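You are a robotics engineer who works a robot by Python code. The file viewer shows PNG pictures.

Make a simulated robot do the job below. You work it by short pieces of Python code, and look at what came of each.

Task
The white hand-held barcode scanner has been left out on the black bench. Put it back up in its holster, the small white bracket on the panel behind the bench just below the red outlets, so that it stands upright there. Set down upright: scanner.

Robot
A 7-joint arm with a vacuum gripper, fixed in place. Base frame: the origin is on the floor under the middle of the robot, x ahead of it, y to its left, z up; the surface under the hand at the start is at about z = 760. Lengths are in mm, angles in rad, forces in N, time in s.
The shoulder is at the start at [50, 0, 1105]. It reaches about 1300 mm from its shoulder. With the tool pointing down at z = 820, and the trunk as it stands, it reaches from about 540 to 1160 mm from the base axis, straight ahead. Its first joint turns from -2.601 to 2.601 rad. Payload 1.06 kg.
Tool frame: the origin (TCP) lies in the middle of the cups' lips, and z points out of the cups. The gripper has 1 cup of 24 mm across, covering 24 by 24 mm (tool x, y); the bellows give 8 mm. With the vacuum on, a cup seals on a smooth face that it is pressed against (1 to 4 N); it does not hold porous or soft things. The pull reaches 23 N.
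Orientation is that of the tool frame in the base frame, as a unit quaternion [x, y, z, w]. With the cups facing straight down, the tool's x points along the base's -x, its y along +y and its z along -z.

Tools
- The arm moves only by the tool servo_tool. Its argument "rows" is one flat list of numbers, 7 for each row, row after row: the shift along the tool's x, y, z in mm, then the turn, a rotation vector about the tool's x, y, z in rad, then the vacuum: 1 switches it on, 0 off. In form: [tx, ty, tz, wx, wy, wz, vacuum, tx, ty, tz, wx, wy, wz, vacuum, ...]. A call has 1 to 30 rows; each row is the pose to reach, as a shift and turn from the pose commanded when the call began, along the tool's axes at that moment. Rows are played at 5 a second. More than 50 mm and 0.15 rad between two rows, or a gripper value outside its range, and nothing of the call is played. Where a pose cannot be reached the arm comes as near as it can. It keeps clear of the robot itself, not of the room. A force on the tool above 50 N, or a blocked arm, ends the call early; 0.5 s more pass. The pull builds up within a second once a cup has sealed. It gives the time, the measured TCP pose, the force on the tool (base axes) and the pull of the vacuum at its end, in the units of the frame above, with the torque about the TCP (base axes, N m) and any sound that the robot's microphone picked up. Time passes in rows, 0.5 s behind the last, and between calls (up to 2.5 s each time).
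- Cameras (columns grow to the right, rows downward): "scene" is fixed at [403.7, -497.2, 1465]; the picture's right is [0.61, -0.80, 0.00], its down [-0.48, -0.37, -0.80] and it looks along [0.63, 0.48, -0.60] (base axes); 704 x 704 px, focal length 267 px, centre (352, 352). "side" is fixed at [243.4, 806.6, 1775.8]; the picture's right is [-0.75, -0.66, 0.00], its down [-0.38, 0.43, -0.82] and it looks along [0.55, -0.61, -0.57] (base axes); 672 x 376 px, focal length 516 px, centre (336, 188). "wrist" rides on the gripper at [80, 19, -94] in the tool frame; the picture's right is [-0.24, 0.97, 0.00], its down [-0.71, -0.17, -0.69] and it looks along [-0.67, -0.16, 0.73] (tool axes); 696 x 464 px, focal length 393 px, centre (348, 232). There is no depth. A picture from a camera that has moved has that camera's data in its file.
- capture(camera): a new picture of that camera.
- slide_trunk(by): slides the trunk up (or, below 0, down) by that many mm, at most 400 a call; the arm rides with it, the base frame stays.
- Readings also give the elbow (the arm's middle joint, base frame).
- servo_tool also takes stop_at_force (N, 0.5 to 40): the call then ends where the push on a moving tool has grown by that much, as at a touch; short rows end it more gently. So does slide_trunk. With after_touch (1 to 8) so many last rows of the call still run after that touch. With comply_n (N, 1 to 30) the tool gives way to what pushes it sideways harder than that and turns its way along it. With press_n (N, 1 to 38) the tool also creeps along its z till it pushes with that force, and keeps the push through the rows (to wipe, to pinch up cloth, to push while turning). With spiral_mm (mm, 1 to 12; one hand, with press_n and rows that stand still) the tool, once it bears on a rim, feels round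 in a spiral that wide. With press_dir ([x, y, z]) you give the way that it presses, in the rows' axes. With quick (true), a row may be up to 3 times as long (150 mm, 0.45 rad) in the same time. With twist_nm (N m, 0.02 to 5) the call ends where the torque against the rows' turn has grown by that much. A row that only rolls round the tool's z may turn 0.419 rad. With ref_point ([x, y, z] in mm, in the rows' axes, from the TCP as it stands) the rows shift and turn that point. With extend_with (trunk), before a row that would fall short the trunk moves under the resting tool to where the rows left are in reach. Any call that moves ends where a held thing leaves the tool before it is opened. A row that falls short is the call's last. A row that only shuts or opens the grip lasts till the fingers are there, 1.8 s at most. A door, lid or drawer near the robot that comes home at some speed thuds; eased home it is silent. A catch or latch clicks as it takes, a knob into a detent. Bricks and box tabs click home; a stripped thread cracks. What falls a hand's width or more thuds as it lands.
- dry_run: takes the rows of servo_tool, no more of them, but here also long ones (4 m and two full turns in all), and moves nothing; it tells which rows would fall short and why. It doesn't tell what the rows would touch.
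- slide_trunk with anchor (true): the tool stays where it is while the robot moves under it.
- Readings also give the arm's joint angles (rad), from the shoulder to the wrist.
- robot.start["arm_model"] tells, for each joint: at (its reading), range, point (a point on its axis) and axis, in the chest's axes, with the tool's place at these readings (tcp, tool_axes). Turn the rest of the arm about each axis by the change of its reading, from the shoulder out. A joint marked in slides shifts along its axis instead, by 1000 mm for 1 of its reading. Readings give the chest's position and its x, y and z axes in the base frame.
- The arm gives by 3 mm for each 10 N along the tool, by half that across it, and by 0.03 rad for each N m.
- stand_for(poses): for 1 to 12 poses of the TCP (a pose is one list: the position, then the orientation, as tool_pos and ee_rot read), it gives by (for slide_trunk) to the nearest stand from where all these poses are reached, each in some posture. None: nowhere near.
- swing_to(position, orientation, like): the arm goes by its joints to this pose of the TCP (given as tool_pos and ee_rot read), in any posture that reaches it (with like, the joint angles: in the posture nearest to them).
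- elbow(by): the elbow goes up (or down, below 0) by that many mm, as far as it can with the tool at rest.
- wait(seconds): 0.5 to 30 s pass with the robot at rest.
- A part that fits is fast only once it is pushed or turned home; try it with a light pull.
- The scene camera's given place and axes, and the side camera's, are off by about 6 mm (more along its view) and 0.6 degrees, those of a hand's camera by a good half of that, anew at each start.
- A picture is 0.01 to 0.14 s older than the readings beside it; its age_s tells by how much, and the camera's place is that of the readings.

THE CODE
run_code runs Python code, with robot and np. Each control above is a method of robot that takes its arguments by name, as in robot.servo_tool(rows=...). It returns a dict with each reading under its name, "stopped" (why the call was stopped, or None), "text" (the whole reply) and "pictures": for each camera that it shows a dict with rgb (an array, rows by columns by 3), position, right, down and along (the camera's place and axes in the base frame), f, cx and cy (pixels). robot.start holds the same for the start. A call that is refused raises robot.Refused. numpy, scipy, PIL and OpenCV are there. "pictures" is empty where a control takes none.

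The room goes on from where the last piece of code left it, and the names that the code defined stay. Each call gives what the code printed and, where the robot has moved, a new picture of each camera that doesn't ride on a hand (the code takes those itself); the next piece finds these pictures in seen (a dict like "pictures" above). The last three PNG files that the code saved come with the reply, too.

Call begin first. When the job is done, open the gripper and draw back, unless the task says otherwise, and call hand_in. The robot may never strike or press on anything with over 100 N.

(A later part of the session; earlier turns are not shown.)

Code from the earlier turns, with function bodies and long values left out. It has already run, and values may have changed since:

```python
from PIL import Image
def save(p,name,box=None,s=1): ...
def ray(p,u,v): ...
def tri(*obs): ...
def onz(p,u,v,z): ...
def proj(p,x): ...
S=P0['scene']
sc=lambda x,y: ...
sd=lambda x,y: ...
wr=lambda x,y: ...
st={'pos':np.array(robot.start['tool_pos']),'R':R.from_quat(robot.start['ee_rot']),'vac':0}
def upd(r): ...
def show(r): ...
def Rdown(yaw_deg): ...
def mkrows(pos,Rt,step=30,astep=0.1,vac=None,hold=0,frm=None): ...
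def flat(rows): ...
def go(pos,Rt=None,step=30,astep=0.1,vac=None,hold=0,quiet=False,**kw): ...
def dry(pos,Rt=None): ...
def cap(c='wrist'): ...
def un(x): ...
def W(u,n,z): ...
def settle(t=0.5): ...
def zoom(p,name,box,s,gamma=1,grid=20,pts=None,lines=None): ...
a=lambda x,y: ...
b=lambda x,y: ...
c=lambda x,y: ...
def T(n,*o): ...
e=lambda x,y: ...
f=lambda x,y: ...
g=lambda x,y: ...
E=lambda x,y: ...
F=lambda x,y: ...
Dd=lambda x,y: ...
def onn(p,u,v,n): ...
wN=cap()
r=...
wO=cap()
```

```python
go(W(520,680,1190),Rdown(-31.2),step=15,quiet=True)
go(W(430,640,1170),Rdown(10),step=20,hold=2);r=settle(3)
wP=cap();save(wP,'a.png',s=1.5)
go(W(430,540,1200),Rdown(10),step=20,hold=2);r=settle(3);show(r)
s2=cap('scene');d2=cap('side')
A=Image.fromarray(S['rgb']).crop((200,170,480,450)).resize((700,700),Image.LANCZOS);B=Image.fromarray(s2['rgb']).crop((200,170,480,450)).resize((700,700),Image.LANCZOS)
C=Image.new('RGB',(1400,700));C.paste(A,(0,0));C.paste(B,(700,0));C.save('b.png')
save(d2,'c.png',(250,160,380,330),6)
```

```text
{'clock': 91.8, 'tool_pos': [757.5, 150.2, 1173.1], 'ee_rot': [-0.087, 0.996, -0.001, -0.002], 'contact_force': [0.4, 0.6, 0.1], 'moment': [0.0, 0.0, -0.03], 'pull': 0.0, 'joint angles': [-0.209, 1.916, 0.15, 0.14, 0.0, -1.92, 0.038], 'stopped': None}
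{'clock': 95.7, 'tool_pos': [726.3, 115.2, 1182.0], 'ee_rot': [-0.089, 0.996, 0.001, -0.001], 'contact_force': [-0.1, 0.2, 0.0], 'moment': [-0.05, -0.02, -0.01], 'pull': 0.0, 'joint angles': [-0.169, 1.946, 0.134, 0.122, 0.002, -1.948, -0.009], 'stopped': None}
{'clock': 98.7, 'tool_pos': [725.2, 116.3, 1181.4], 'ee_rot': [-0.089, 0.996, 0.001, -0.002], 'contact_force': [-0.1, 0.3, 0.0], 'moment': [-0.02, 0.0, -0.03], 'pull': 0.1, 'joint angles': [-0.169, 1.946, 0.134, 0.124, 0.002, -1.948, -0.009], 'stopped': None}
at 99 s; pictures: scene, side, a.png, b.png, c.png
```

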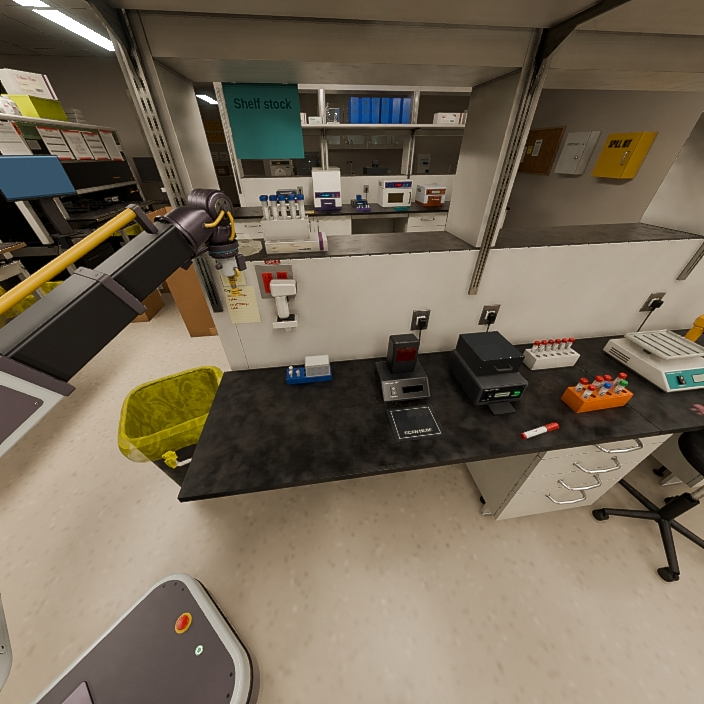

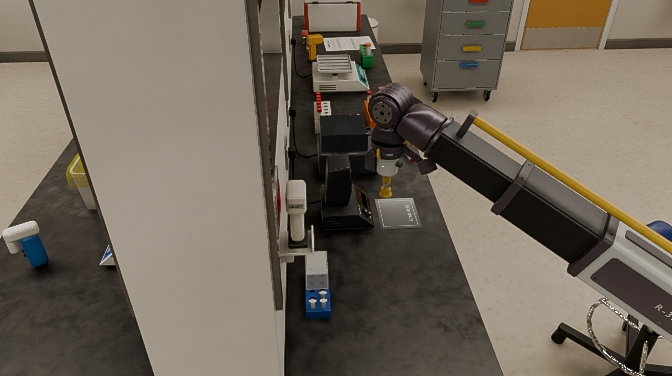

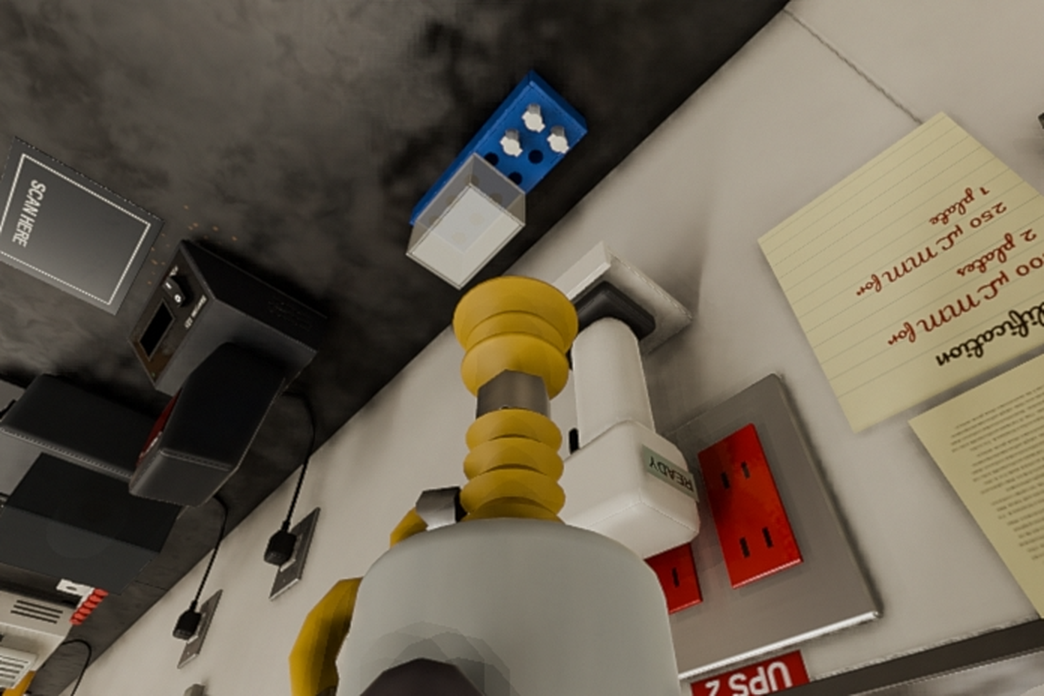

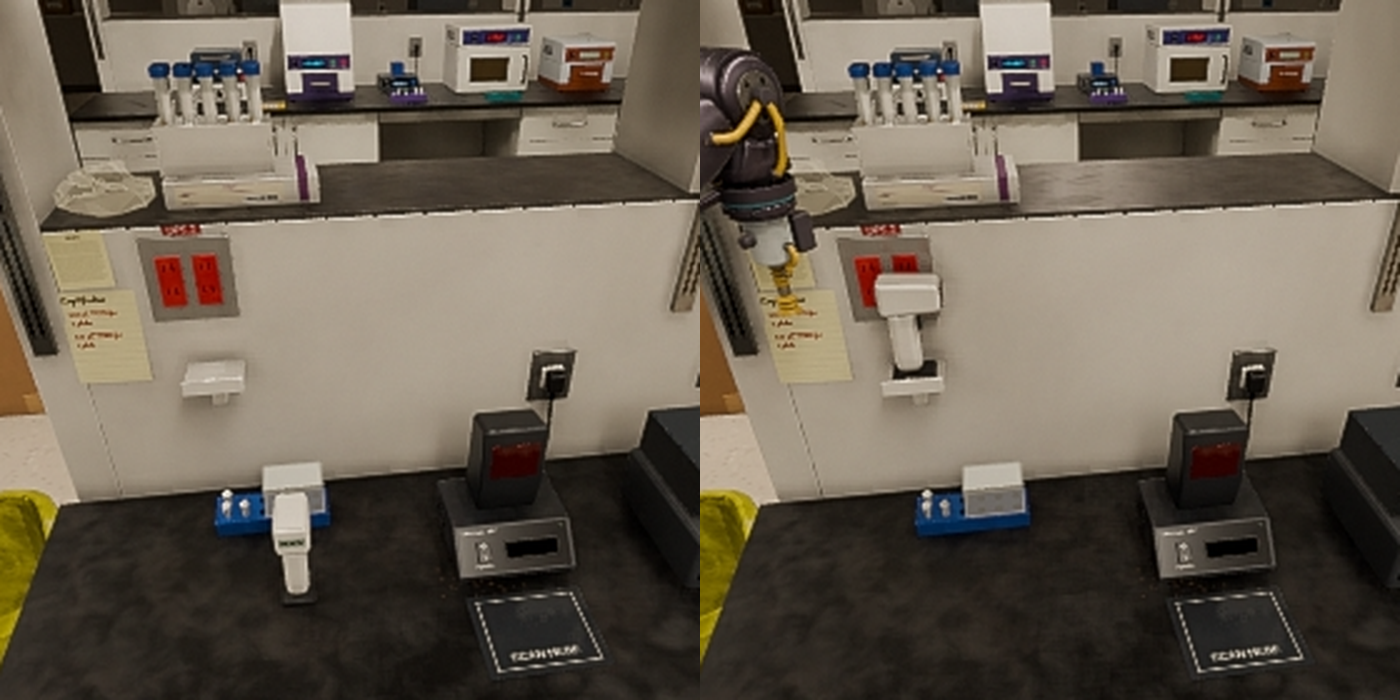

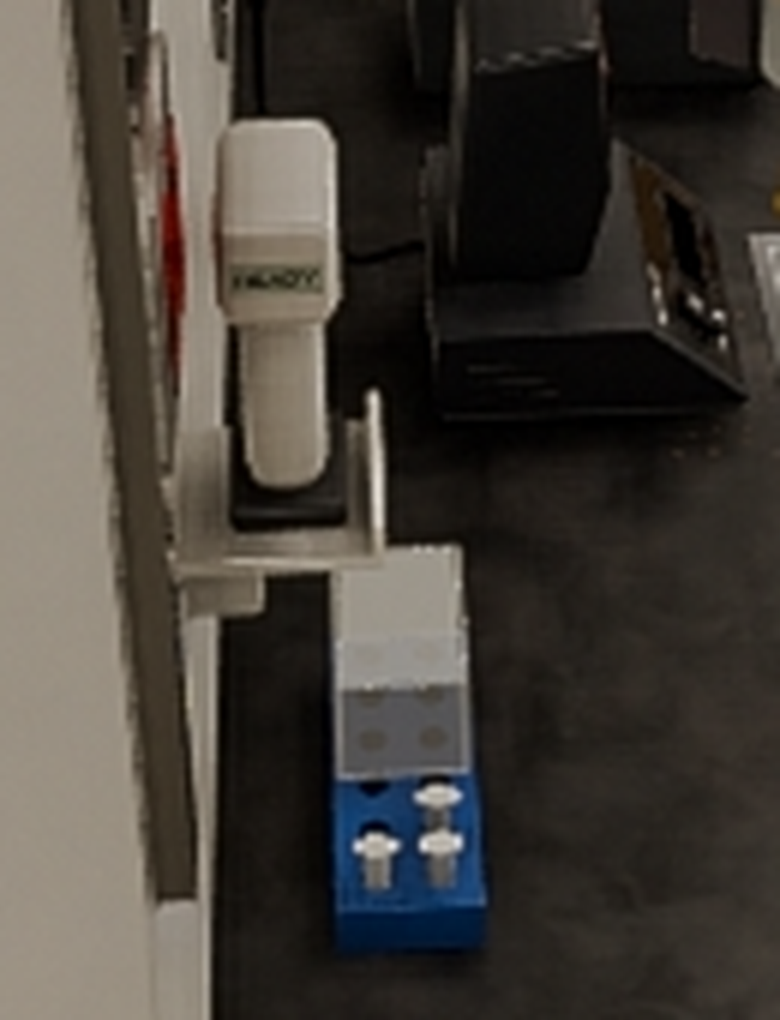

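Request:
hand_in()

```text
Handed in.
```

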